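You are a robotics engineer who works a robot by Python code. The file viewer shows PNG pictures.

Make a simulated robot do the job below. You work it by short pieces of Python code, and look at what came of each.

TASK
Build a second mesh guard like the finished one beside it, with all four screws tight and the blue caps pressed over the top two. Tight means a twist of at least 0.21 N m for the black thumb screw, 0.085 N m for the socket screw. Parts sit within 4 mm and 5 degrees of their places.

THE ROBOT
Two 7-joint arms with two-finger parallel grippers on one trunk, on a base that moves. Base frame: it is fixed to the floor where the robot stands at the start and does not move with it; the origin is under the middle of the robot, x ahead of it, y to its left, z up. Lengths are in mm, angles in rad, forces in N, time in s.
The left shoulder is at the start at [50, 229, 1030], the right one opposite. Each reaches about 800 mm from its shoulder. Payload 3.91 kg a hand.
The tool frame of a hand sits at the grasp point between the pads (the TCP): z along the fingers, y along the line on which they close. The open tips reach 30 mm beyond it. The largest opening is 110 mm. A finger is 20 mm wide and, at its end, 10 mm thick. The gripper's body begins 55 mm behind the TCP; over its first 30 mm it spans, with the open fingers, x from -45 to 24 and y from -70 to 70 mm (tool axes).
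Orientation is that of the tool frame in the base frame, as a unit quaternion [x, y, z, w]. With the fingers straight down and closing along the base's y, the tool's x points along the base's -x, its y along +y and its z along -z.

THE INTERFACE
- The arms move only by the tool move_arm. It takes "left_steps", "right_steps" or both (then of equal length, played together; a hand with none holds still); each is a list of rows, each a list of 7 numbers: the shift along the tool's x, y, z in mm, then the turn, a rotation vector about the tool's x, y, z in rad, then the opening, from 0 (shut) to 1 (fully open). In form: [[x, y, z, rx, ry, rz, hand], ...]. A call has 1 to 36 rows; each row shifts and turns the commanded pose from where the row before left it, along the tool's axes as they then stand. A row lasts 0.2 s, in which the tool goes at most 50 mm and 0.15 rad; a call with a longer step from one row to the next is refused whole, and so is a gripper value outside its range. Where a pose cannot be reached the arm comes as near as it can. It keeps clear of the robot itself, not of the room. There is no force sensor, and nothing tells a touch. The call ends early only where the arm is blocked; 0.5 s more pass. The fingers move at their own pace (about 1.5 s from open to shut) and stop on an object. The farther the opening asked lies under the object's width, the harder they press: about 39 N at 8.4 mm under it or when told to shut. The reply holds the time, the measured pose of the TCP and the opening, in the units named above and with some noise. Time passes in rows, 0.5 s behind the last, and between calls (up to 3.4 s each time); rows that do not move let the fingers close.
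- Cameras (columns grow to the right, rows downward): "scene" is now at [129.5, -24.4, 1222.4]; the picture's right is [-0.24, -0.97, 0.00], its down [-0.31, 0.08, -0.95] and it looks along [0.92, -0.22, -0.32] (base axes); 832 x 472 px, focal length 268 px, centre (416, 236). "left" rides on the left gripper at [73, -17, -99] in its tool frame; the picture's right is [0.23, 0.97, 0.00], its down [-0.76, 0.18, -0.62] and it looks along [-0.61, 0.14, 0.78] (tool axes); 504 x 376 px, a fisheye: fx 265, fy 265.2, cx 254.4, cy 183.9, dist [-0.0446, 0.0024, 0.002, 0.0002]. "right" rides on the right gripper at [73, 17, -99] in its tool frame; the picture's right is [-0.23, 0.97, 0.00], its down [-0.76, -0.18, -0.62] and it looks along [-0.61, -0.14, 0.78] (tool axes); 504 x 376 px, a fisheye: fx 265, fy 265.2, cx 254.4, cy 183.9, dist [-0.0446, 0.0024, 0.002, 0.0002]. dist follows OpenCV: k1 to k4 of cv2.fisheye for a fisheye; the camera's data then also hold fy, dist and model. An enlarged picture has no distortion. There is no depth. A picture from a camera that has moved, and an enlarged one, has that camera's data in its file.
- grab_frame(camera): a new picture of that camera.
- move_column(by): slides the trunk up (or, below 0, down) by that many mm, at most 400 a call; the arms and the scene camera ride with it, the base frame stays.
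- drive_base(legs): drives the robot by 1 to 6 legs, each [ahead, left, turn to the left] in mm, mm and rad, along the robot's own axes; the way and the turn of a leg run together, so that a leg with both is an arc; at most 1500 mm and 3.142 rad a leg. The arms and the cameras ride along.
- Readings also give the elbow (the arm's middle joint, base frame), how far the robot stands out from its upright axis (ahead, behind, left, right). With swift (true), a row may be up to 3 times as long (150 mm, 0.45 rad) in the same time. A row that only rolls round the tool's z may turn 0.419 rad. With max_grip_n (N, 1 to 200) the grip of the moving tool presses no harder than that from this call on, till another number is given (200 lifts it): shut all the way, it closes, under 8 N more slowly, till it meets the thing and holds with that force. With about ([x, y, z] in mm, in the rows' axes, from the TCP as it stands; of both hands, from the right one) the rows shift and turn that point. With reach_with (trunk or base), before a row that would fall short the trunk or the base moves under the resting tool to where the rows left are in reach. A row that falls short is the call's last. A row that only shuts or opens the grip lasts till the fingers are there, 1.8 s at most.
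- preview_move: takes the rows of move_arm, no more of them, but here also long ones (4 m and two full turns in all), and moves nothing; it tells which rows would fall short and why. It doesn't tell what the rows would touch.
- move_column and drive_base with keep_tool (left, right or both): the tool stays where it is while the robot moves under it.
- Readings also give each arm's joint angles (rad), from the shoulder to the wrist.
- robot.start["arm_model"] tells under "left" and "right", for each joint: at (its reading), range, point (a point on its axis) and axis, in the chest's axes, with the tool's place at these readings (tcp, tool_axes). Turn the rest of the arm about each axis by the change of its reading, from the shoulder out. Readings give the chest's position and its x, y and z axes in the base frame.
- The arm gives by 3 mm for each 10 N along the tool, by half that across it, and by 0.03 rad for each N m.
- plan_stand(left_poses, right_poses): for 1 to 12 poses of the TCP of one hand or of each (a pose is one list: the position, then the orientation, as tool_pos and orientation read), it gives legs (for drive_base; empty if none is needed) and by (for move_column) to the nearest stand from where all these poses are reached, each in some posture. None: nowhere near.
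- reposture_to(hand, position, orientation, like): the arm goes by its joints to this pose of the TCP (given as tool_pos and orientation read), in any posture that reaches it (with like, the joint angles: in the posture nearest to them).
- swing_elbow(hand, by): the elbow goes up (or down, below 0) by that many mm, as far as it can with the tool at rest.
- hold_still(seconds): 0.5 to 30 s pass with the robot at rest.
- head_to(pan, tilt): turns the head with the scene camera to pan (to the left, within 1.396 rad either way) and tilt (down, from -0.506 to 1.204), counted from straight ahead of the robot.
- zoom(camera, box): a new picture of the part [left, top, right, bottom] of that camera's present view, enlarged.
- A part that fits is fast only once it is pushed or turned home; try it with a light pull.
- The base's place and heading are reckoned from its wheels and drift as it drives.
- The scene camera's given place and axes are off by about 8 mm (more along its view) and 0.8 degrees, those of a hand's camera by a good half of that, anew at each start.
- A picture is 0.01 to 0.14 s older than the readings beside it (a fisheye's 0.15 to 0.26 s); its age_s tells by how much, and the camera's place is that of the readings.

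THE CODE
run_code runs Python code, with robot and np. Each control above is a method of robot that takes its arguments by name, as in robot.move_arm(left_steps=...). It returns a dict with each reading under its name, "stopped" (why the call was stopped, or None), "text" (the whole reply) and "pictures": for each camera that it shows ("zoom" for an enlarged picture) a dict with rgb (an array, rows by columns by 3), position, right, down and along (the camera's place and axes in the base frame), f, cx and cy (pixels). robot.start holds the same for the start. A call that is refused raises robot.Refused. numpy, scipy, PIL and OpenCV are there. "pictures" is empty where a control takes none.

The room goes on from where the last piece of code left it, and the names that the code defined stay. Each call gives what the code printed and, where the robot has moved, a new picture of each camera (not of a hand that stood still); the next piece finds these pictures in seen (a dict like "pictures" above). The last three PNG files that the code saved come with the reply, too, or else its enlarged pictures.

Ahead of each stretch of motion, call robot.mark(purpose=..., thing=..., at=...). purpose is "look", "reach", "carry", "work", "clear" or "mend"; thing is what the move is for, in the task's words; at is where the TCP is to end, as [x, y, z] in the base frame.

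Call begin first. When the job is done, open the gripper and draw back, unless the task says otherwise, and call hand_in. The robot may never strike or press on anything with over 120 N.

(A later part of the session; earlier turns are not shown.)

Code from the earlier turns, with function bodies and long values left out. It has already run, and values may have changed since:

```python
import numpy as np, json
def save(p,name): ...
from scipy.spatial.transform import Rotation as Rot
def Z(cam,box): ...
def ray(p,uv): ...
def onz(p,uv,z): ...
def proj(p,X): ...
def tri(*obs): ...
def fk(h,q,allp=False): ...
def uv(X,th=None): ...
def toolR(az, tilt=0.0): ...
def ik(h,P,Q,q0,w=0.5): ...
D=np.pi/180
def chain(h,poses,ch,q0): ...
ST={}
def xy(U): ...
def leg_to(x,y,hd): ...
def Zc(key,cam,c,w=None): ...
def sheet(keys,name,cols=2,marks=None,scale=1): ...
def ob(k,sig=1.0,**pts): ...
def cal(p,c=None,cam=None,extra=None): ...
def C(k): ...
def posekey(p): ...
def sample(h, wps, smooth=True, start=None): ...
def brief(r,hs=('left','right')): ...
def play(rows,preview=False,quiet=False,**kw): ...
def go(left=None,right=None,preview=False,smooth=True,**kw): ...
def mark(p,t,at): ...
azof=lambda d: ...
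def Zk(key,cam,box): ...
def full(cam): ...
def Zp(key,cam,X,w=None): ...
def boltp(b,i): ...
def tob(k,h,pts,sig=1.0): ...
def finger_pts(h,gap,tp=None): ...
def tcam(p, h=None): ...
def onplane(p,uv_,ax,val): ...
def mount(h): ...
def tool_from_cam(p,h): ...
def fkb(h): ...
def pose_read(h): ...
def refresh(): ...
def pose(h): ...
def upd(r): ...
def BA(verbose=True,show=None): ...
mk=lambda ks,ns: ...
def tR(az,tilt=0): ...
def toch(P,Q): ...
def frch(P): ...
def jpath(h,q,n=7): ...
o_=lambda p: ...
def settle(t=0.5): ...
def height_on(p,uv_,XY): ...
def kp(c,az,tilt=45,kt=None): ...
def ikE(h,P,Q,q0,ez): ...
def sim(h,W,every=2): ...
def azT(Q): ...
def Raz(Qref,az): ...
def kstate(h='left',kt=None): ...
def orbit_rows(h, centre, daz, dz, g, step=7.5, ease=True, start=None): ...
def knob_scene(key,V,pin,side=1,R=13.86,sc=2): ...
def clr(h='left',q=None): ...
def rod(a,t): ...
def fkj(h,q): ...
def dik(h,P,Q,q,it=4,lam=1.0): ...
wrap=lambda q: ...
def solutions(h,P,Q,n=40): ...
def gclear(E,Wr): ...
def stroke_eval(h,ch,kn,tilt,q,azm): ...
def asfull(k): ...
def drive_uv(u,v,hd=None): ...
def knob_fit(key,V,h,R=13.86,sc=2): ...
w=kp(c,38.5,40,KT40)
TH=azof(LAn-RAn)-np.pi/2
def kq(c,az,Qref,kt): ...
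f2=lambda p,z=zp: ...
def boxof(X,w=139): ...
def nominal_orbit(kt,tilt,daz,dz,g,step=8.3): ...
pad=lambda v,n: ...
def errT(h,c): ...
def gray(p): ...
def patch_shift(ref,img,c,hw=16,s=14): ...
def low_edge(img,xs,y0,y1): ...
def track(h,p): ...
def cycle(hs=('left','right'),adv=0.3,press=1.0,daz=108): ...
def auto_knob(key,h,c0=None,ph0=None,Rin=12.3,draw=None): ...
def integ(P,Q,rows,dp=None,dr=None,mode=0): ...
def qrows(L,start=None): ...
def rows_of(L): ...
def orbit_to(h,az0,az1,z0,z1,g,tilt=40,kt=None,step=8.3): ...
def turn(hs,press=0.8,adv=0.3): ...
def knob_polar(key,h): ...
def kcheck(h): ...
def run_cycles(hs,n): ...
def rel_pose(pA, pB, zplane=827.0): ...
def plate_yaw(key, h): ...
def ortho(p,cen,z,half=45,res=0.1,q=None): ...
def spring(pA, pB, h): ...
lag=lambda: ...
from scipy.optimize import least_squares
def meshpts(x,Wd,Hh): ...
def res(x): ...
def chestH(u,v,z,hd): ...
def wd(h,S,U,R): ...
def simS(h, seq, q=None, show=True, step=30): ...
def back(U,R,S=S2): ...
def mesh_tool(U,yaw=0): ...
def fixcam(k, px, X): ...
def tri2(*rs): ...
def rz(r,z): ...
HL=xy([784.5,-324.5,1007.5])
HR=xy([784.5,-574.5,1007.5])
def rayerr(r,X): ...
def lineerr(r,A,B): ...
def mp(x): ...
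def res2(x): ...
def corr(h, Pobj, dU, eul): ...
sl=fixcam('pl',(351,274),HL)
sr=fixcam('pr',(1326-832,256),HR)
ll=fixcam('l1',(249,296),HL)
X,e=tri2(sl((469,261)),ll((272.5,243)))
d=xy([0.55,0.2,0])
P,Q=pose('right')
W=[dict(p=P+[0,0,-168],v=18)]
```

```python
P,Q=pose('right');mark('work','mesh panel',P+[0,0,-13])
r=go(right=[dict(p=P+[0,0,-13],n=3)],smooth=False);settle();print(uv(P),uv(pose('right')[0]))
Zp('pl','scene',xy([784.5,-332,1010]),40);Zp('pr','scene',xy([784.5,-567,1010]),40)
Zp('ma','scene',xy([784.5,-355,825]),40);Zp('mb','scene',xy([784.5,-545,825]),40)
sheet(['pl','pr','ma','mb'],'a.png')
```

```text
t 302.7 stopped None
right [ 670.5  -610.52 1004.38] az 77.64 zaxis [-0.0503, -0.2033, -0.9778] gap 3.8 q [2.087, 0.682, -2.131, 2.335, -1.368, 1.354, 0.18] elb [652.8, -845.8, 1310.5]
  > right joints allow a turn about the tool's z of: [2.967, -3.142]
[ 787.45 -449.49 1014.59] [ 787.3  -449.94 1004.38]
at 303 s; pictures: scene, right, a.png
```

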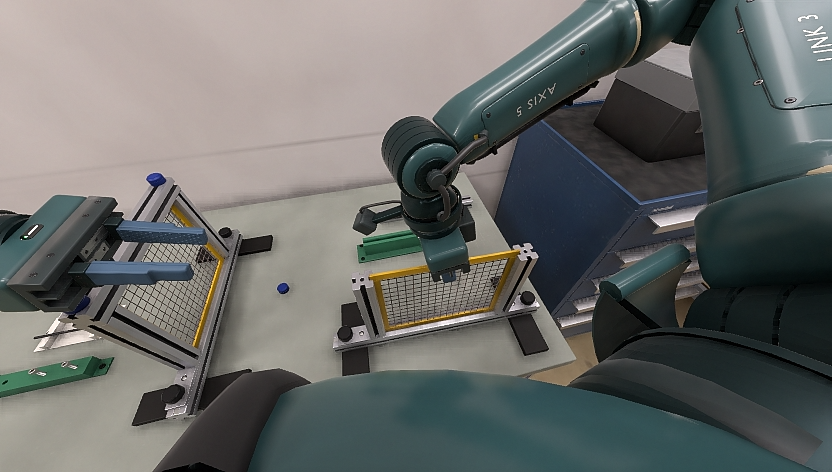

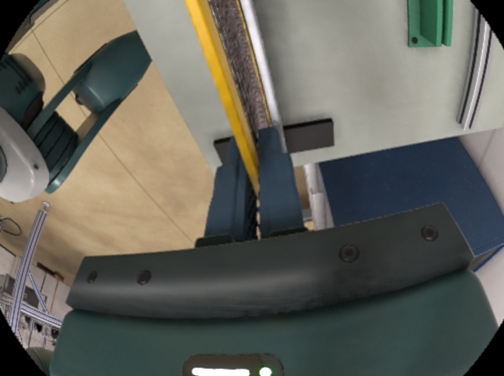

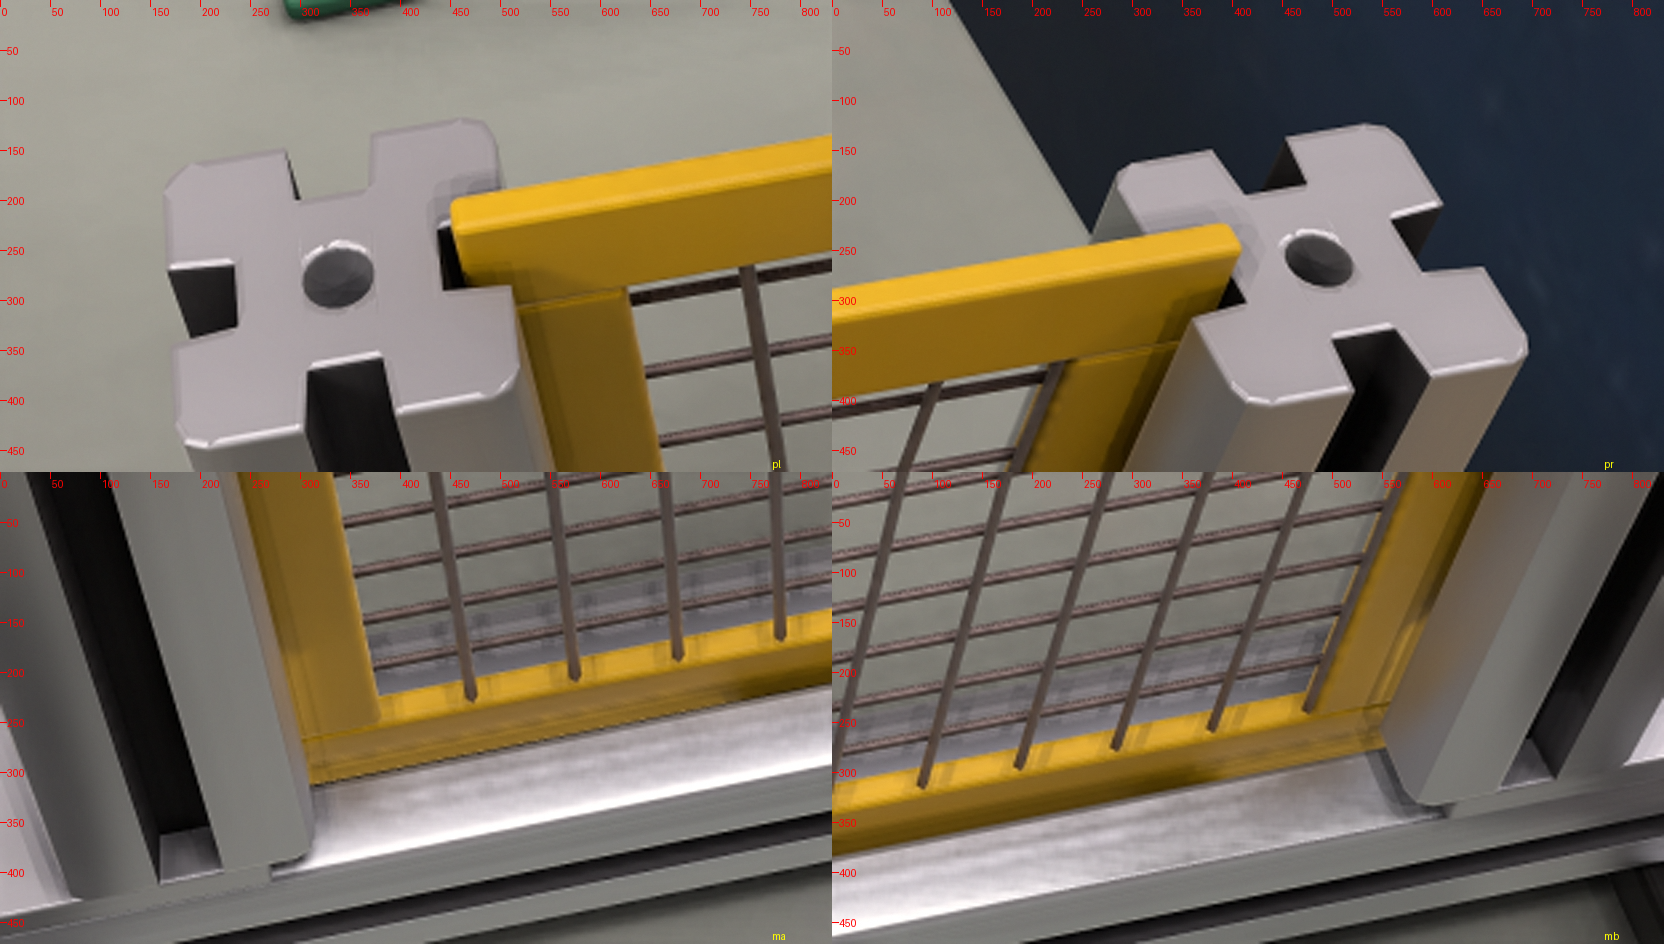

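```python
P,Q=pose('right');PB=xy([1135.2,-498.3,815]);RB=tR(92.1,0)
W=[dict(p=P+[0,0,2.5],g=0.25,n=2),dict(p=P+[0,0,60],g=0.3,v=30),dict(p=xy([900,-465,1075]),g=0.48),dict(p=xy([1080,-492,975]),R=RB),dict(p=PB+[0,0,100])]
sim('right',W);go(right=W,preview=True)
ch=uv(ST['chest position']);hd=(np.arctan2(ST['chest axes'][0][1],ST['chest axes'][0][0])-TH)/D;print(ch,hd)
Sa=(ch[0],ch[1],ch[2],hd);Sb=(ch[0],ch[1],1130,hd)
q=simS('right',[(Sa,uv(w['p']),w.get('R',Q if i<3 else RB)) for i,w in enumerate(W)]+[(Sb,uv(PB),RB),(Sb,uv(PB)+[0,0,60],RB),(Sb,(900,-460,1080),RB),(Sb,(784.5,-449.5,1060),tR(90,0)),(Sb,(784.5,-449.5,1042),tR(90,0))])
```

```text
0.0 [ 2.09  0.69 -2.14  2.33 -1.37  1.36  0.17] elb [ 821. -684. 1310.] wr [ 788. -410. 1190.] tcp [ 787. -450. 1004.]
0.0 [ 2.11  0.69 -2.12  2.33 -1.34  1.37  0.16] elb [ 818. -687. 1314.] wr [ 788. -410. 1200.] tcp [ 787. -450. 1014.]
0.0 [ 2.2   0.73 -2.05  2.29 -1.22  1.47  0.08] elb [ 804. -699. 1331.] wr [ 798. -411. 1244.] tcp [ 797. -451. 1058.]
0.0 [ 2.18  0.76 -2.07  2.08 -1.24  1.53 -0.15] elb [ 803. -707. 1324.] wr [ 863. -420. 1257.] tcp [ 862. -460. 1071.]
0.0 [ 2.1   0.76 -2.1   1.84 -1.3   1.5  -0.37] elb [ 813. -705. 1306.] wr [ 937. -439. 1242.] tcp [ 936. -470. 1055.]
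0.0 [ 1.95  0.74 -2.11  1.56 -1.33  1.38 -0.61] elb [ 828. -695. 1276.] wr [1008. -465. 1204.] tcp [1008. -481. 1015.]
0.0 [ 1.78  0.65 -2.07  1.2  -1.28  1.3  -0.88] elb [ 848. -667. 1240.] wr [1078. -489. 1162.] tcp [1078. -491.  972.]
0.0 [ 1.59  0.49 -2.03  0.77 -1.22  1.28 -1.12] elb [ 864. -617. 1193.] wr [1128. -498. 1112.] tcp [1128. -498.  922.]
0.0 [ 1.56  0.45 -2.02  0.69 -1.21  1.28 -1.16] elb [ 866. -606. 1184.] wr [1135. -498. 1105.] tcp [1135. -498.  915.]
15 rows: every row is in reach
[ 450.32 -356.64 1195.8 ] 15.058640479488197
[787.0, -450.0, 1007.0] err 0.0 [ 2.09  0.69 -2.13  2.33 -1.37  1.36  0.17] elb [ 820. -685. 1311.] wr [ 788. -410. 1193.]
[787.0, -450.0, 1064.0] err 0.0 [ 2.21  0.73 -2.03  2.31 -1.19  1.47  0.1 ] elb [ 802. -699. 1334.] wr [ 788. -410. 1250.]
[900.0, -465.0, 1075.0] err 0.0 [ 2.16  0.75 -2.08  1.95 -1.26  1.55 -0.26] elb [ 806. -705. 1320.] wr [ 901. -425. 1261.]
[1080.0, -492.0, 975.0] err 0.0 [ 1.78  0.66 -2.06  1.19 -1.27  1.3  -0.89] elb [ 848. -668. 1239.] wr [1080. -492. 1165.]
[1135.0, -498.0, 915.0] err 0.0 [ 1.56  0.45 -2.02  0.69 -1.22  1.28 -1.16] elb [ 866. -606. 1184.] wr [1135. -498. 1105.]
[1135.0, -498.0, 815.0] err 0.0 [ 1.48  0.42 -2.02  0.61 -1.21  1.24 -1.2 ] elb [ 865. -595. 1096.] wr [1135. -498. 1005.]
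[1135.0, -498.0, 875.0] err 0.0 [ 1.61  0.47 -2.02  0.73 -1.22  1.32 -1.15] elb [ 865. -612. 1133.] wr [1135. -498. 1065.]
[900, -460, 1080] err 0.0 [ 2.25  0.87 -1.95  1.91 -1.12  1.58 -0.38] elb [ 783. -737. 1259.] wr [ 900. -460. 1270.]
[784.0, -450.0, 1060.0] err 0.0 [ 2.33  0.91 -1.91  2.32 -1.05  1.48 -0.  ] elb [ 767. -749. 1268.] wr [ 784. -450. 1250.]
[784.0, -450.0, 1042.0] err 0.0 [ 2.3   0.91 -1.94  2.34 -1.1   1.44  0.01] elb [ 771. -748. 1262.] wr [ 784. -450. 1232.]
at 303 s; pictures: scene
```

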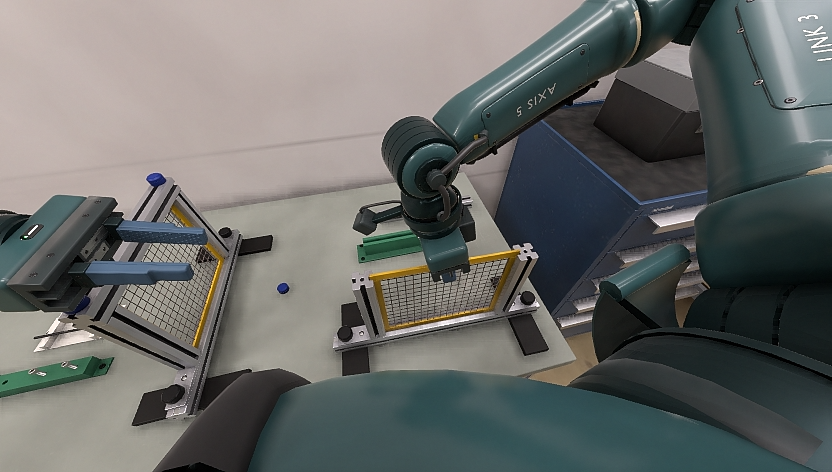

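```python
mark('clear','mesh panel',P+[0,0,60])
r=play({'right':[[0,0,0,0,0,0,0.2]]},quiet=True)
P,Q=pose('right')
mark('reach','top bar',PB+[0,0,90])
W=[dict(p=P+[0,0,60],g=0.3,v=30),dict(p=xy([900,-465,1075]),g=0.48),dict(p=xy([1080,-492,975]),R=RB),dict(p=PB+[0,0,90])]
r=go(right=W);settle();print(uv(pose('right')[0]),uv(ST['right_elbow']),uv(ST['chest position']))
```

```text
t 307.4 stopped None
right [ 997.15 -731.63  904.48] az 79.73 zaxis [-0.001, 0.0021, -1.0] gap 52.8 q [1.539, 0.463, -1.991, 0.705, -1.248, 1.274, -1.147] elb [714.1, -784.1, 1181.2]
  > right joints allow a turn about the tool's z of: [4.189, -1.745]
[1132.44 -497.19  904.62] [ 867.64 -609.87 1181.2 ] [ 452.19 -356.73 1195.9 ]
at 308 s; pictures: scene, right
```

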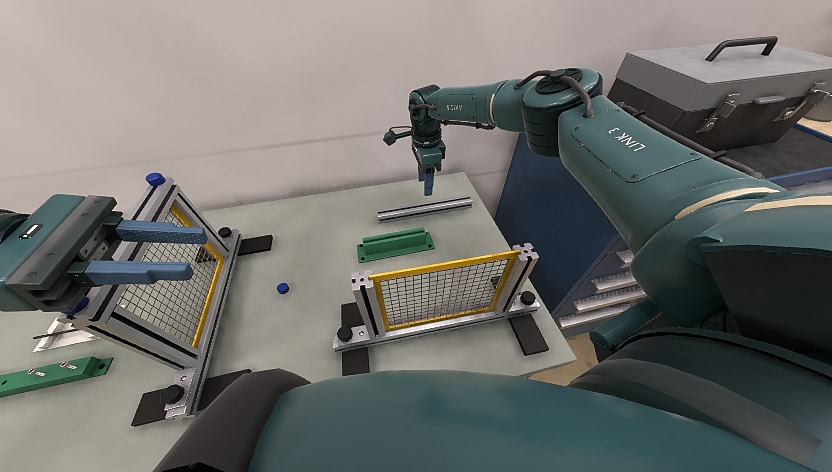

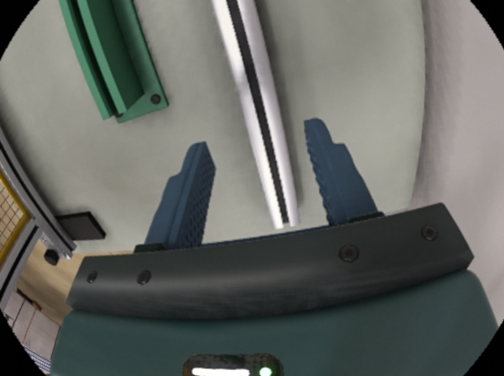

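```python
Zc('b3','right',(285,212),40);Zc('b4','right',(236,22),50);Zc('b5','right',(258,120),50)
Zc('ba','scene',(385,215),30);Zc('bb','scene',(465,203),30)
sheet(['b3','b4','b5'],'a.png',cols=3);sheet(['ba','bb'],'b.png')
```

```text
at 308 s; pictures: a.png, b.png
```

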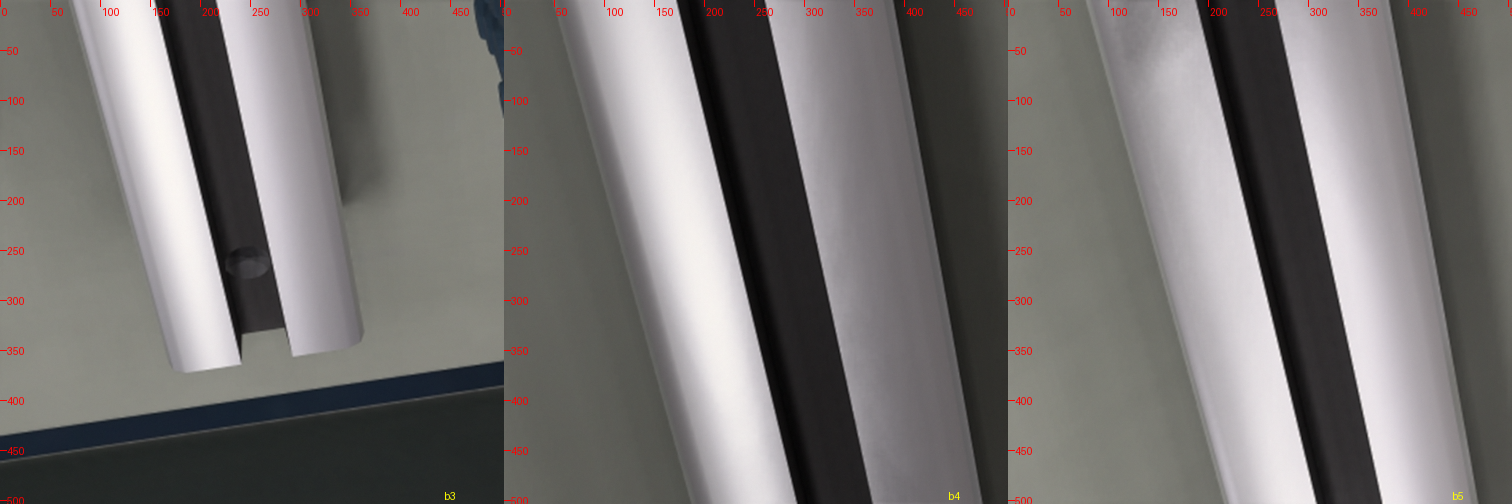

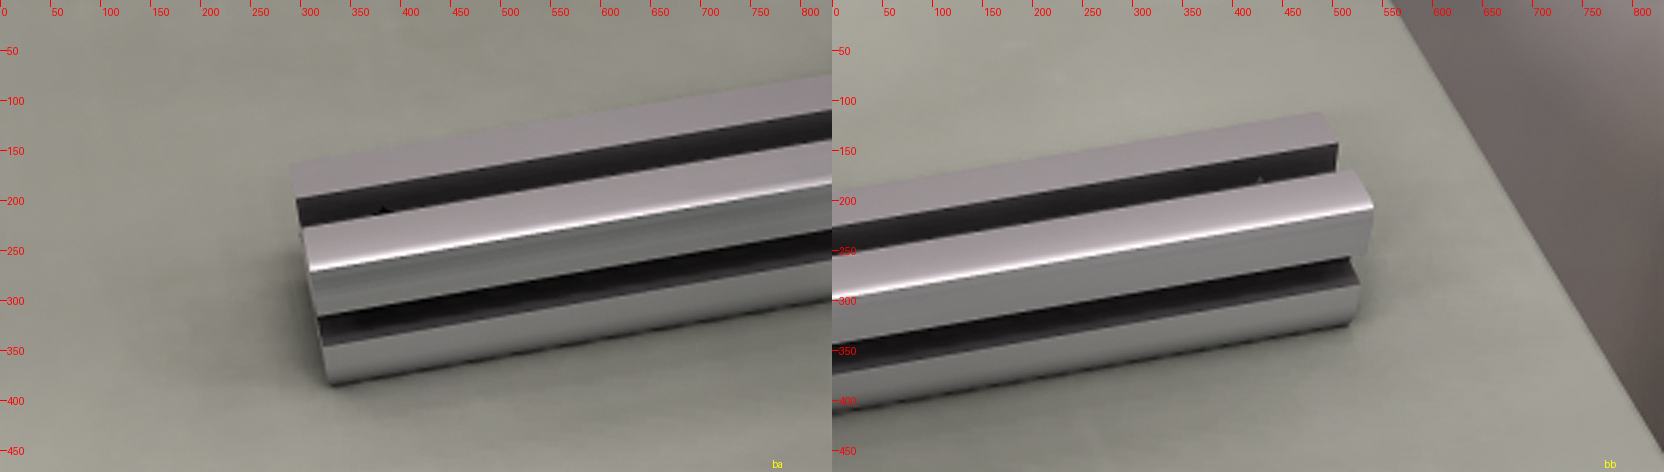

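```python
def mid(k,a,b,z): return (uv(onz(C(k),a,z))+uv(onz(C(k),b,z)))/2, np.linalg.norm(onz(C(k),a,z)-onz(C(k),b,z))
for z in (810.5,):
    print(mid('b3',(241,365),(292,356),z),mid('b4',(683-504,0),(766-504,0),z),mid('b4',(797-504,503),(872-504,503),z),mid('b5',(1315-1008,503),(1381-1008,503),z),sep='\n')
print('hole',uv(onz(C('b3'),(247.5,262.5),804.5)),uv(onz(C('b3'),(263,331),804.5)), 'dia',np.linalg.norm(onz(C('b3'),(225,266),804.5)-onz(C('b3'),(270,259),804.5)))
print('scene',mid('ba',(296,199),(303,228),810.5),mid('bb',(1338-832,142),(1354-832,169),810.5),sep='\n')
print(uv(pose('right')[0]),azT(pose('right')[1]))
```

```text
(array([1138.5 , -638.24,  810.5 ]), np.float64(7.705898939206364))
(array([1131.07, -413.4 ,  810.5 ]), np.float64(7.349517694926371))
(array([1132.11, -453.68,  810.5 ]), np.float64(7.759495313149448))
(array([1135.12, -543.42,  810.5 ]), np.float64(7.823791556419271))
hole [1138.   -623.38  804.5 ] [1138.53 -638.3   804.5 ] dia 6.659770667057246
scene
(array([1127.34, -358.04,  810.5 ]), np.float64(7.648992502177357))
(array([1137.16, -636.96,  810.5 ]), np.float64(7.918188725129803))
[1132.44 -497.19  904.62] 92.28793166392433
at 308 s; pictures: none, as the robot has not moved
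```

```python
PB=xy([1133.7,-498.3,815]);RB=tR(91.95,0)
mark('reach','top bar',PB)
r=upd(robot.move_column(by=-46,keep_tool='left'));brief(r)
print(uv(pose('right')[0]),uv(ST['right_elbow']),uv(ST['chest position']),uv(pose('left')[0]))
W=[dict(p=PB+[0,0,25],R=RB,v=20),dict(p=PB,v=14)]
sim('right',W);go(right=W,preview=True)
```

```text
t 309.4 stopped None
left [ 746.54 -299.86 1110.39] az 257.38 zaxis [-0.2069, -0.9291, -0.3065] gap 39.5 q [1.609, 1.105, -1.564, 1.869, -0.339, 1.108, -1.372] elb [548.8, 60.0, 1155.4]
right [ 996.25 -732.67  858.99] az 79.75 zaxis [0.0007, -0.0001, -1.0] gap 52.8 q [1.545, 0.461, -2.018, 0.71, -1.227, 1.26, -1.147] elb [715.1, -781.5, 1135.4]
[1131.84 -498.27  858.99] [ 868.05 -607.12 1135.4 ] [ 452.04 -356.56 1150.2 ] [ 793.91 -130.18 1110.39]
0.0 [ 1.55  0.47 -2.02  0.73 -1.23  1.26 -1.14] elb [ 867. -611. 1135.] wr [1132. -498. 1049.] tcp [1132. -498.  859.]
0.0 [ 1.47  0.42 -2.01  0.63 -1.22  1.22 -1.18] elb [ 867. -597. 1114.] wr [1134. -498. 1018.] tcp [1134. -498.  828.]
0.0 [ 1.44  0.41 -2.01  0.58 -1.22  1.21 -1.2 ] elb [ 866. -592. 1105.] wr [1134. -498. 1005.] tcp [1134. -498.  815.]
0.0 [ 1.44  0.41 -2.01  0.58 -1.22  1.21 -1.2 ] elb [ 866. -592. 1105.] wr [1134. -498. 1005.] tcp [1134. -498.  815.]
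4 rows: every row is in reach
at 309 s; pictures: scene, right
```

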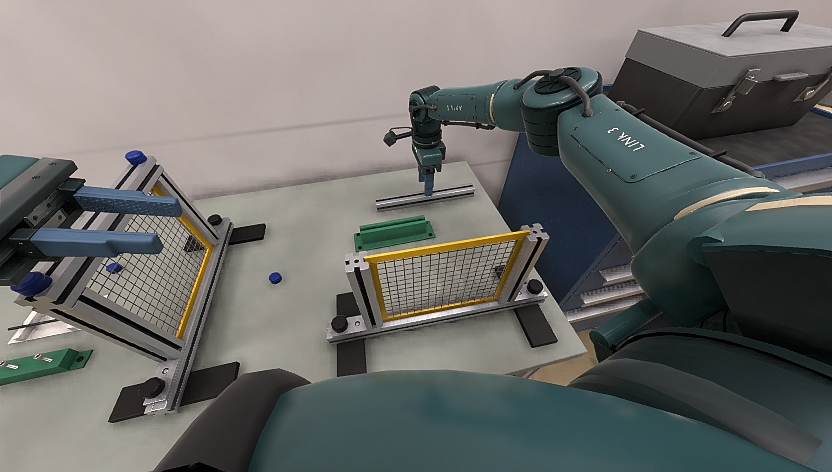

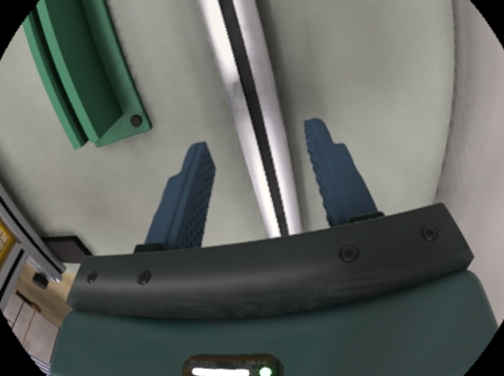

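```python
mark('reach','top bar',PB)
r=go(right=W,quiet=True);print(uv(pose('right')[0]))
r=play({'right':[[0,0,0,0,0,0,0]]},max_grip_n=200);settle()
print(uv(pose('right')[0]),uv(ST['right_elbow']))
Zp('ba','scene',xy([1129,-370,800]),30);Zp('bb','scene',xy([1138,-626,800]),30);Zp('bc','scene',PB,40)
sheet(['ba','bb','bc'],'b.png')
```

```text
[1135.95 -496.61  814.69]
t 311.3 stopped None
right [1000.69 -731.74  814.66] az 79.16 zaxis [-0.0078, 0.0041, -1.0] gap 29.8 q [1.431, 0.382, -1.995, 0.534, -1.211, 1.227, -1.223] elb [718.5, -757.7, 1102.1]
  > right joints allow a turn about the tool's z of: [4.189, -1.745]
[1135.96 -496.39  814.66] [ 866.19 -583.15 1102.1 ]
at 312 s; pictures: scene, right, b.png
```

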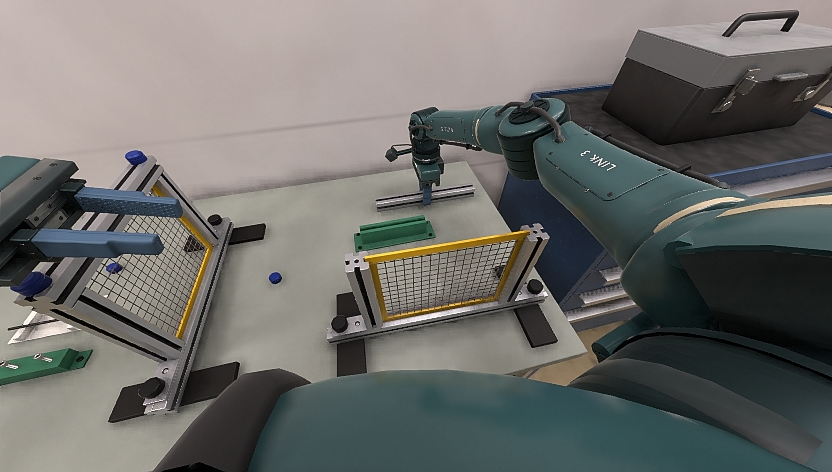

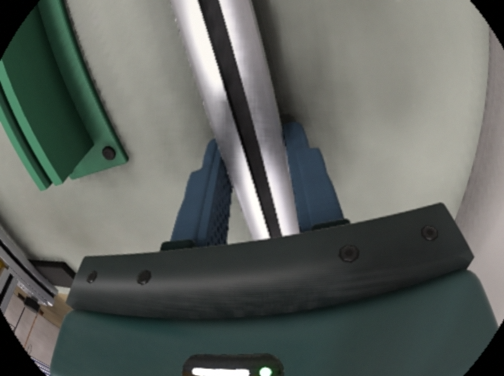

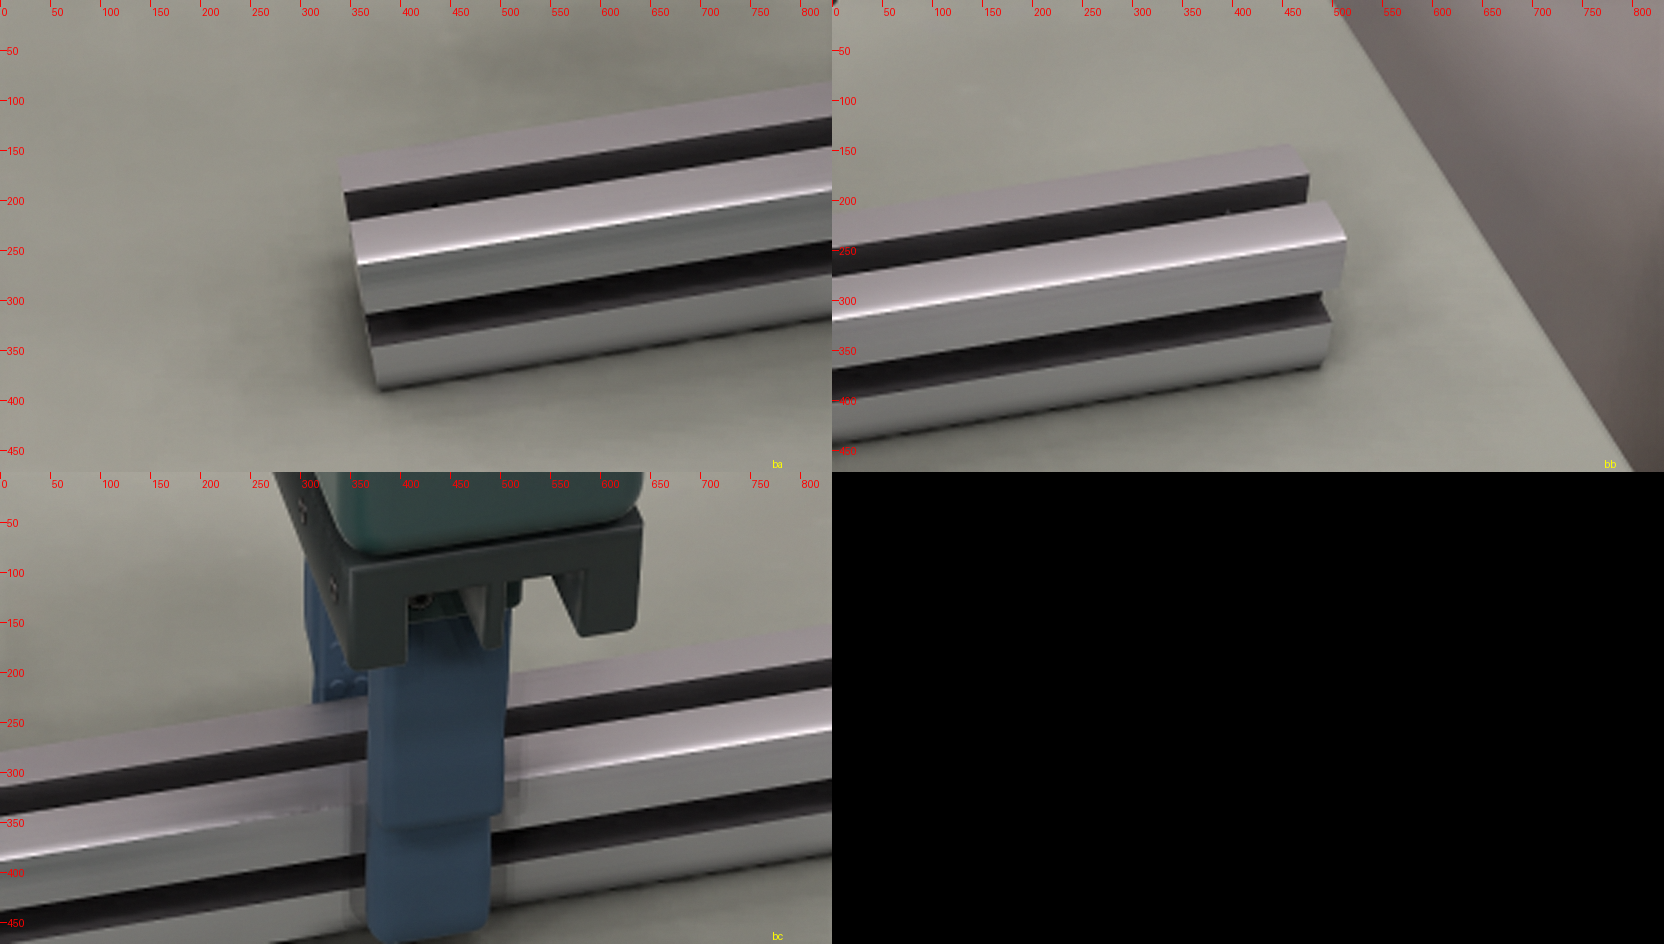

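```python
P,Q=pose('right')
Qb=tR(90,0)@Rot.from_rotvec([0,0,0]).as_matrix()
print(Rot.from_matrix(tR(91.4,0).T@Q).as_rotvec()/D)
Qb=tR(90,0)@Rot.from_rotvec([0,(Rot.from_matrix(tR(91.4,0).T@Q).as_rotvec())[1],0]).as_matrix()
Pb=xy([786.5,-447.8,814.7+(1018-780.5)])
W=[dict(p=P+xy([-3,0,55]),v=22),dict(p=xy([1040,-485,980])),dict(p=xy([880,-458,1075]),R=Qb),dict(p=Pb+[0,0,16],v=35),dict(p=Pb,v=10)]
sim('right',W);go(right=W,preview=True)
mark('carry','top bar',Pb)
r=go(right=W);settle();print(uv(pose('right')[0]))
Zp('pl','scene',xy([784.5,-325,1022]),60);Zp('pr','scene',xy([784.5,-575,1022]),60)
Zp('l1','left',xy([784.5,-315,1022]),56);Zp('l2','left',xy([784.5,-575,1030]),40)
sheet(['pl','pr'],'a.png');sheet(['l1','l2'],'b.png',cols=2)
```

```text
[ 0.48  0.14 -0.33]
0.0 [ 1.43  0.38 -1.99  0.53 -1.21  1.23 -1.23] elb [ 866. -583. 1100.] wr [1138. -497. 1005.] tcp [1136. -496.  815.]
0.0 [ 1.52  0.44 -2.01  0.66 -1.22  1.27 -1.16] elb [ 867. -602. 1127.] wr [1136. -497. 1041.] tcp [1134. -496.  851.]
0.0 [ 1.66  0.57 -2.03  0.96 -1.26  1.29 -1.01] elb [ 861. -641. 1166.] wr [1111. -494. 1087.] tcp [1110. -494.  897.]
0.0 [ 1.83  0.7  -2.04  1.3  -1.29  1.35 -0.82] elb [ 843. -681. 1205.] wr [1065. -488. 1142.] tcp [1063. -488.  952.]
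0.0 [ 1.97  0.8  -2.03  1.57 -1.29  1.41 -0.64] elb [ 822. -711. 1231.] wr [1009. -480. 1189.] tcp [1008. -480.  999.]
0.0 [ 2.1   0.87 -2.    1.83 -1.25  1.47 -0.45] elb [ 801. -733. 1250.] wr [ 945. -469. 1227.] tcp [ 944. -469. 1037.]
0.0 [ 2.21  0.9  -1.96  2.04 -1.17  1.52 -0.26] elb [ 785. -744. 1267.] wr [ 880. -459. 1260.] tcp [ 880. -458. 1070.]
0.0 [ 2.26  0.92 -1.92  2.24 -1.12  1.49 -0.08] elb [ 776. -749. 1275.] wr [ 818. -452. 1260.] tcp [ 818. -451. 1070.]
0.0 [ 2.27  0.91 -1.92  2.35 -1.11  1.45  0.03] elb [ 776. -748. 1278.] wr [ 786. -448. 1250.] tcp [ 786. -448. 1060.]
0.0 [ 2.26  0.91 -1.93  2.36 -1.14  1.43  0.03] elb [ 778. -747. 1275.] wr [ 786. -448. 1242.] tcp [ 786. -448. 1052.]
0.0 [ 2.26  0.91 -1.93  2.36 -1.14  1.43  0.03] elb [ 778. -747. 1275.] wr [ 786. -448. 1242.] tcp [ 786. -448. 1052.]
18 rows: every row is in reach
t 315.7 stopped None
right [ 668.83 -608.69 1050.96] az 77.75 zaxis [0.0045, 0.0029, -1.0] gap 29.8 q [2.286, 0.901, -1.953, 2.361, -1.127, 1.415, 0.03] elb [594.6, -899.4, 1278.5]
  > right joints allow a turn about the tool's z of: [3.142, -3.142]
[ 785.38 -448.6  1051.07]
at 316 s; pictures: scene, right, a.png, b.png
```

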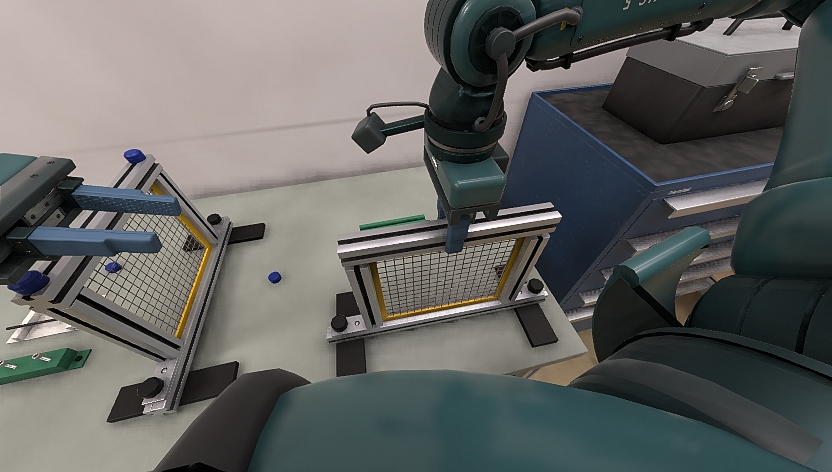

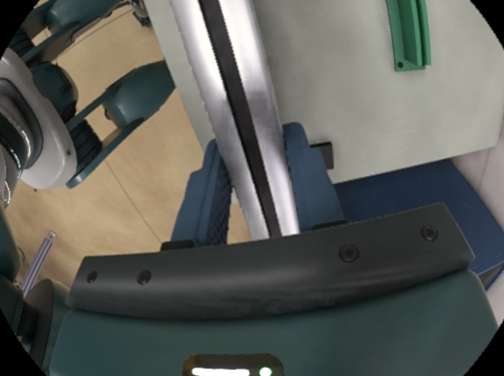

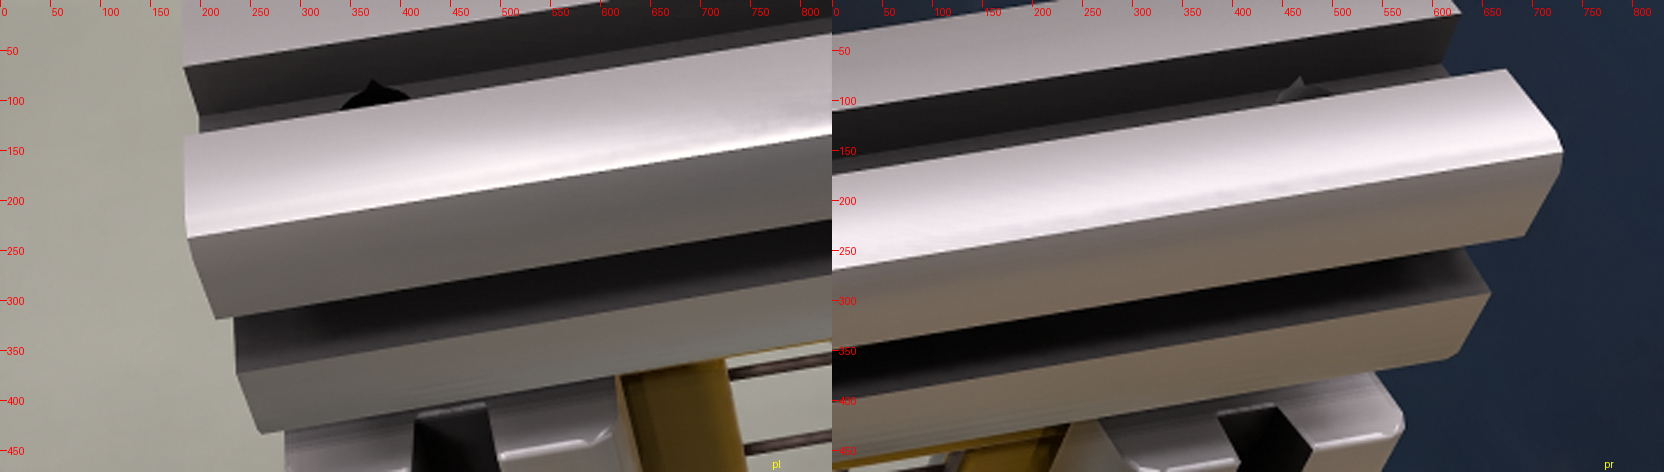

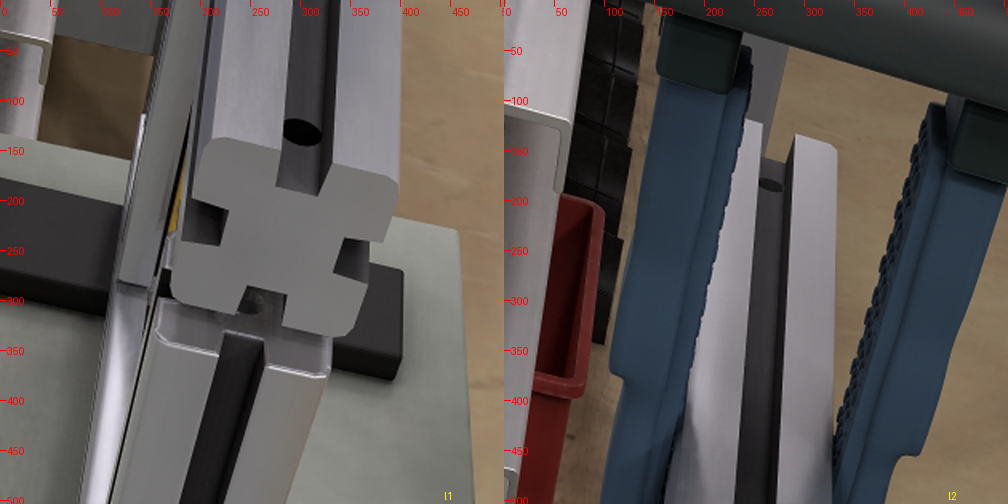

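```python
Zp('pl','scene',xy([778,-322,1018]),64);Zp('pr','scene',xy([778,-578,1018]),64)
Zp('l1','left',xy([784.5,-312,1025]),42)
sheet(['pl'],'a.png',cols=1,scale=2);sheet(['pr'],'b.png',cols=1,scale=2);sheet(['l1'],'c.png',cols=1,scale=2)
```

```text
at 316 s; pictures: a.png, b.png, c.png
```

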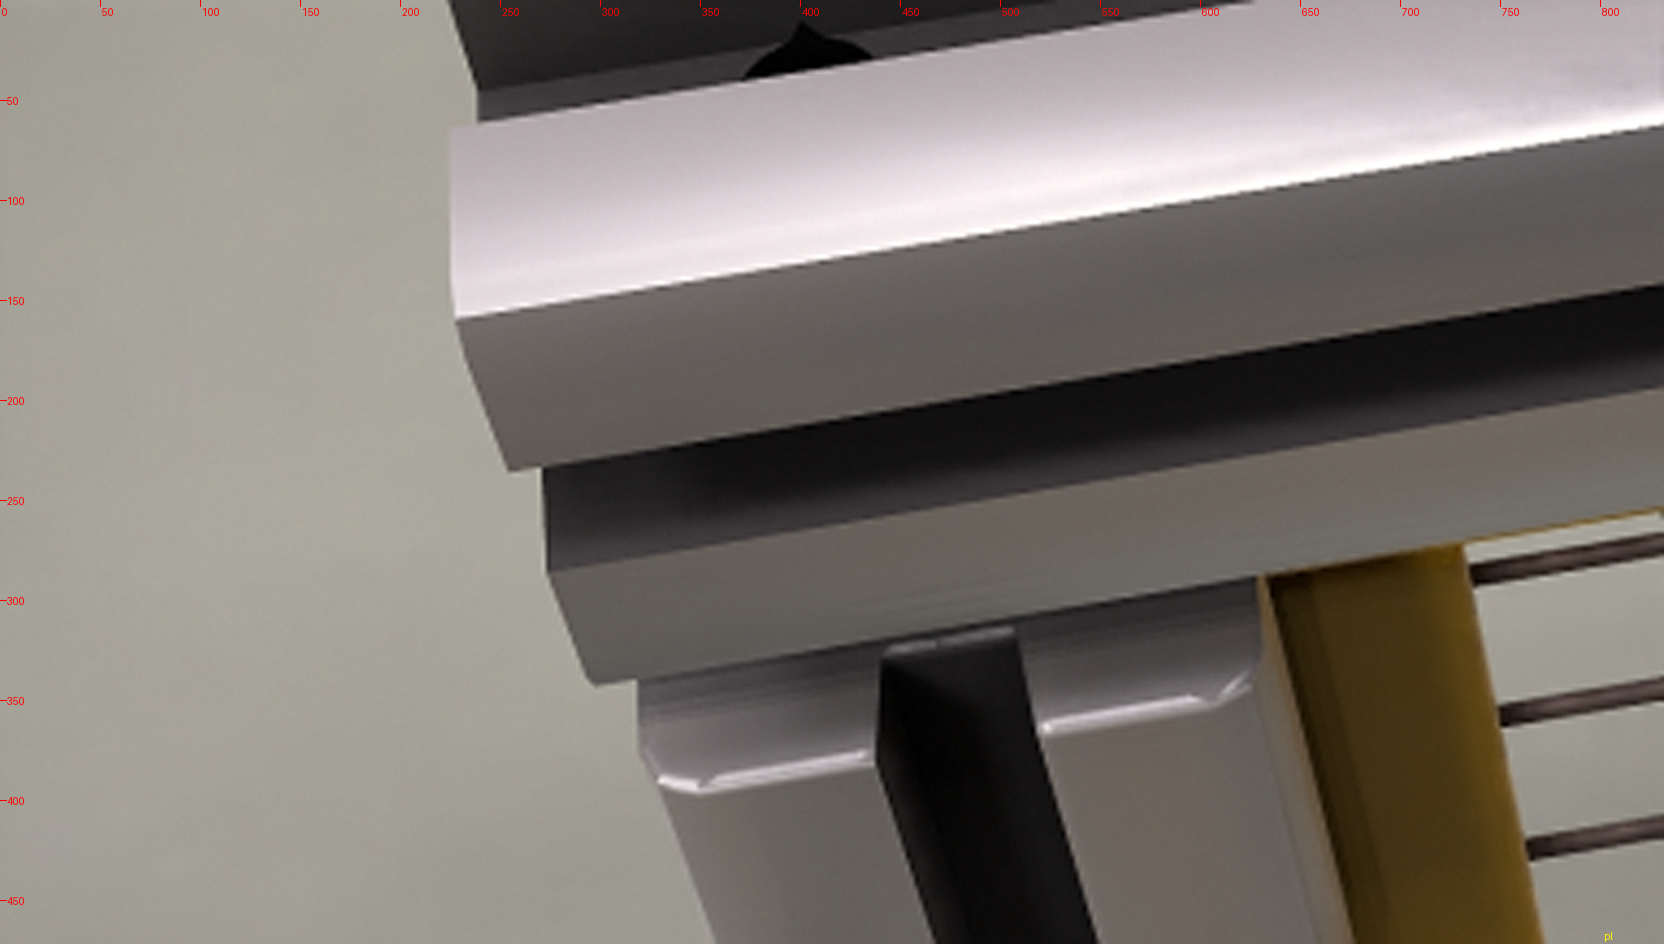

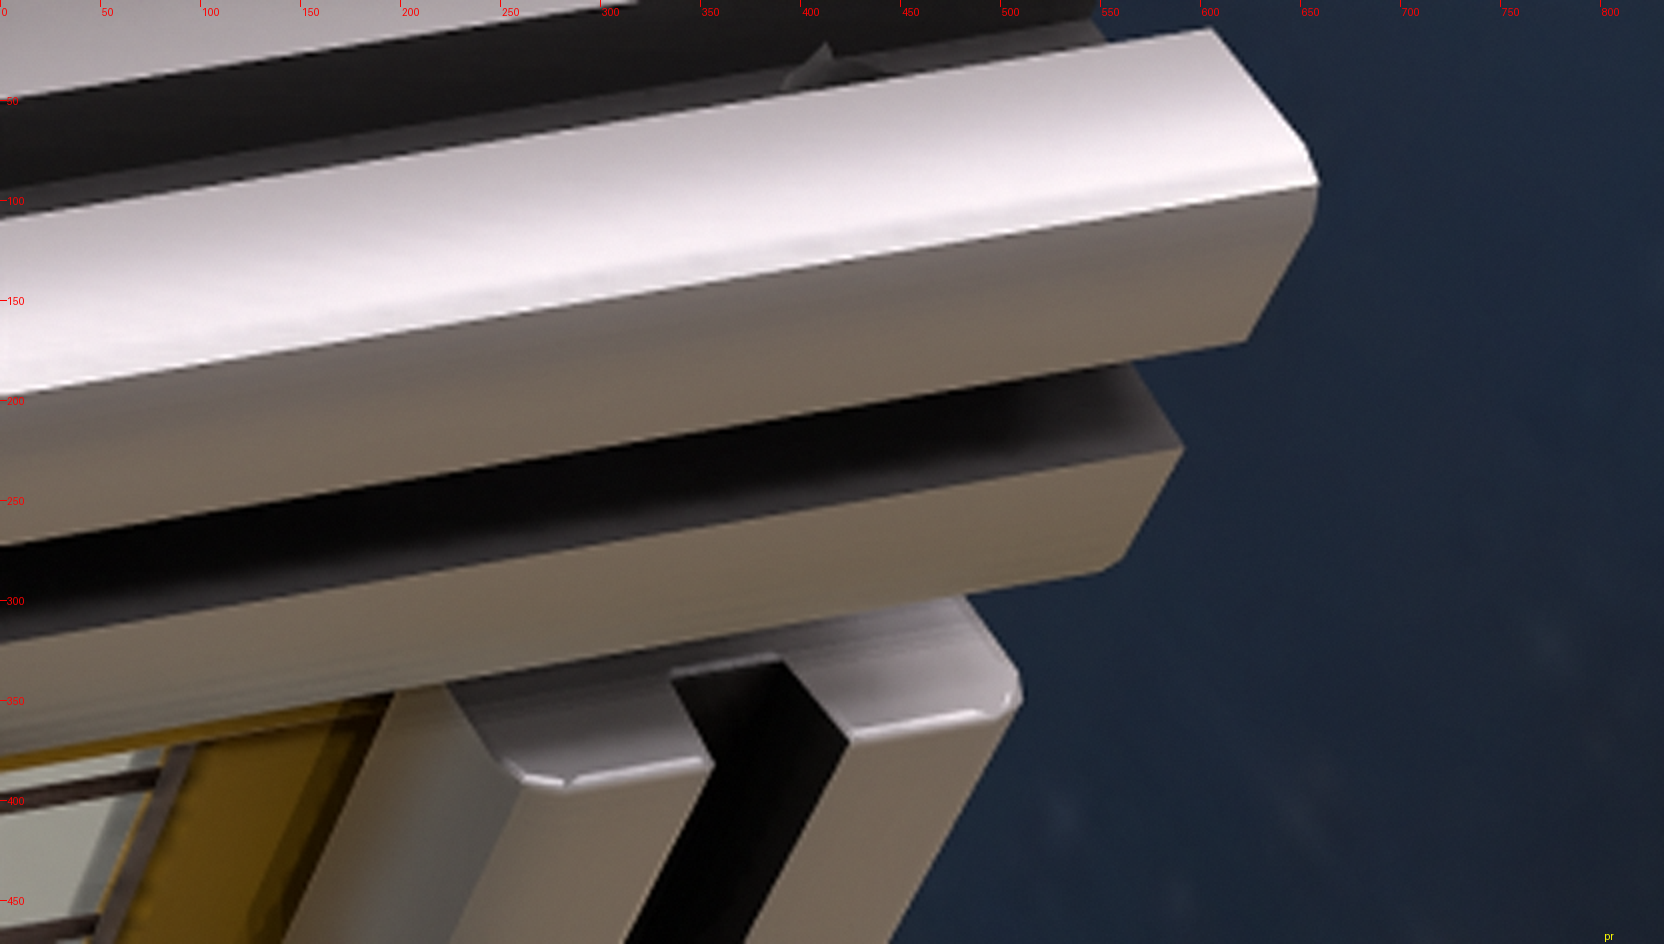

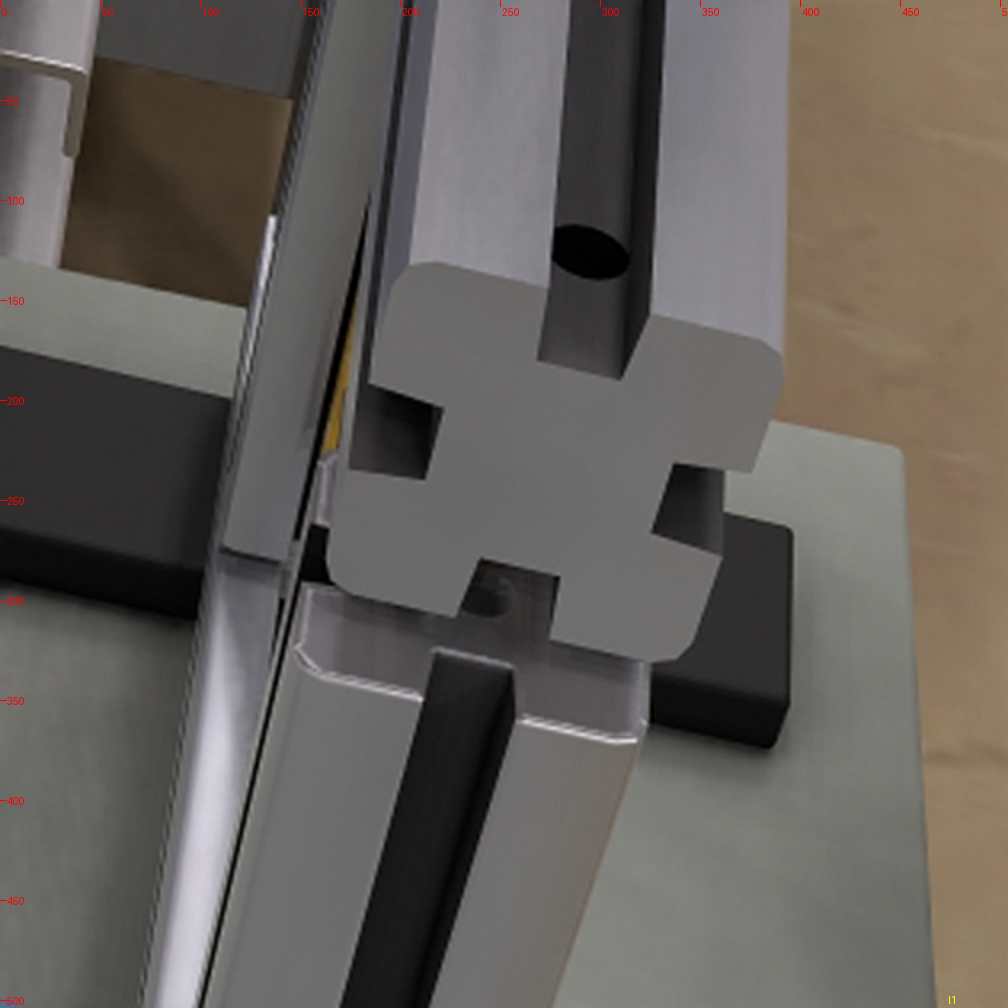

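```python
h2=lambda *p:np.array(p)/2-0.25
def fixc(k,pxs,Xs):
    p=C(k);o=ray(p,pxs[0])[0];d=sum(ray(p,q)[1] for q in pxs);d/=np.linalg.norm(d);t=sum((X-o)/np.linalg.norm(X-o) for X in Xs);t/=np.linalg.norm(t)
    Rr=Rot.from_rotvec(np.cross(d,t)).as_matrix();print(k,'fix mm',np.linalg.norm(np.cross(d,t))*np.linalg.norm(Xs[0]-o))
    return lambda q,kk=k:(o,Rr@ray(C(kk),q)[1])
sl=fixc('pl',[h2(875,763),h2(1040,733)],[HL+xy([-15,4,-.3]),HL+xy([-15,-4,-.3])])
sr=fixc('pr',[h2(714,765),h2(850,741)],[HR+xy([-15,4,-.3]),HR+xy([-15,-4,-.3])])
ll=fixc('l1',[h2(422,698),h2(517,718)],[HL+xy([4,15,-.3]),HL+xy([-4,15,-.3])])
OB=[(sl(h2(449,129)),(-4,140,30)),(sl(h2(509,472)),(-15,140,19)),(sl(h2(549,574)),(-15,140,11)),
    (sr(h2(1212,28)),(-4,-140,30)),(sr(h2(1246,341)),(-15,-140,19)),(sr(h2(1185,449)),(-15,-140,11))]+\
   [(ll(h2(*p)),X) for p,X in (((548,290),(4,140,30)),((648,314),(-4,140,30)),((458,617),(4,140,0)),((551,638),(-4,140,0)),((371,384),(15,140,19)),((349,470),(15,140,11)),((752,472),(-15,140,19)),((721,556),(-15,140,11)))]
OB2=[(ll((258,123),'l2'),(4,-140,30)),(ll((291,134),'l2'),(-4,-140,30))]
def bp(x):
    Rm=Rot.from_euler('ZYX',[TH+x[3]*D,x[4]*D,x[5]*D]).as_matrix();return lambda X:xy(x[:3])+Rm@np.array(X,float)
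def res3(x):
    f=bp(x);return np.concatenate([rayerr(r,f(X)) for r,X in OB]+[[w*(rayerr(r,f(X))@xy([1,0,0]))] for r,X in OB2])
for w in (0,1):
    s=least_squares(res3,[784,-449.5,1017,0,0,0]);print(s.x,np.abs(s.fun).max(),s.fun[-2:]);f=bp(s.x);print(uv(f((0,125,0))),uv(f((0,-125,0))))
print(s.fun[:-2].reshape(-1,3))
```

```text
pl fix mm 0.18075288705045084
pr fix mm 0.17163094675421336
l1 fix mm 1.8823781838497489
[ 784.1  -449.27 1015.96    0.19    0.04   -0.07] 0.20937063171491843 [-0. -0.]
[ 783.69 -324.27 1015.81] [ 784.51 -574.27 1016.12]
[ 784.34 -449.43 1015.63    0.33    0.32    0.02] 0.43335317429137843 [-0.35 -0.43]
[ 783.63 -324.43 1015.68] [ 785.05 -574.42 1015.58]
[[-0.11 -0.23 -0.11]
 [-0.03 -0.2  -0.03]
 [-0.13 -0.13 -0.11]
 [ 0.29  0.23 -0.06]
 [ 0.35  0.13  0.08]
 [ 0.26  0.16 -0.01]
 [ 0.25 -0.13  0.07]
 [-0.14 -0.05  0.14]
 [ 0.14 -0.   -0.05]
 [-0.19  0.06  0.01]
 [ 0.19 -0.06  0.01]
 [ 0.06  0.08 -0.13]
 [-0.01 -0.09  0.12]
 [-0.19  0.03  0.07]]
at 316 s; pictures: none, as the robot has not moved
```

```python
Pb,Qb=corr('right',xy([784.2,-449.35,1015.9]),[0.3,-0.15,0],[-0.24,-0.1,0.04])
mark('carry','top bar',Pb+[0,0,-8.6])
r=go(right=[dict(p=Pb+[0,0,-2.5],R=Qb),dict(p=Pb+[0,0,-8.6],n=3)],smooth=False);settle();print(uv(pose('right')[0]))
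Zp('pl','scene',xy([778,-322,1018]),64);Zp('pr','scene',xy([778,-578,1018]),64)
Zp('l1','left',xy([784.5,-312,1022]),42);Zp('l2','left',xy([784.5,-575,1030]),30)
sheet(['pl'],'a.png',cols=1,scale=2);sheet(['pr'],'b.png',cols=1,scale=2);sheet(['l1','l2'],'c.png',cols=2,scale=1)
```

```text
t 317.3 stopped None
right [ 668.98 -609.02 1041.92] az 77.17 zaxis [0.0048, 0.0034, -1.0] gap 29.8 q [2.271, 0.904, -1.967, 2.372, -1.157, 1.401, 0.044] elb [597.2, -898.2, 1277.2]
  > right joints allow a turn about the tool's z of: [3.142, -3.142]
[ 785.44 -448.91 1041.83]
at 318 s; pictures: scene, right, a.png, b.png, c.png
```

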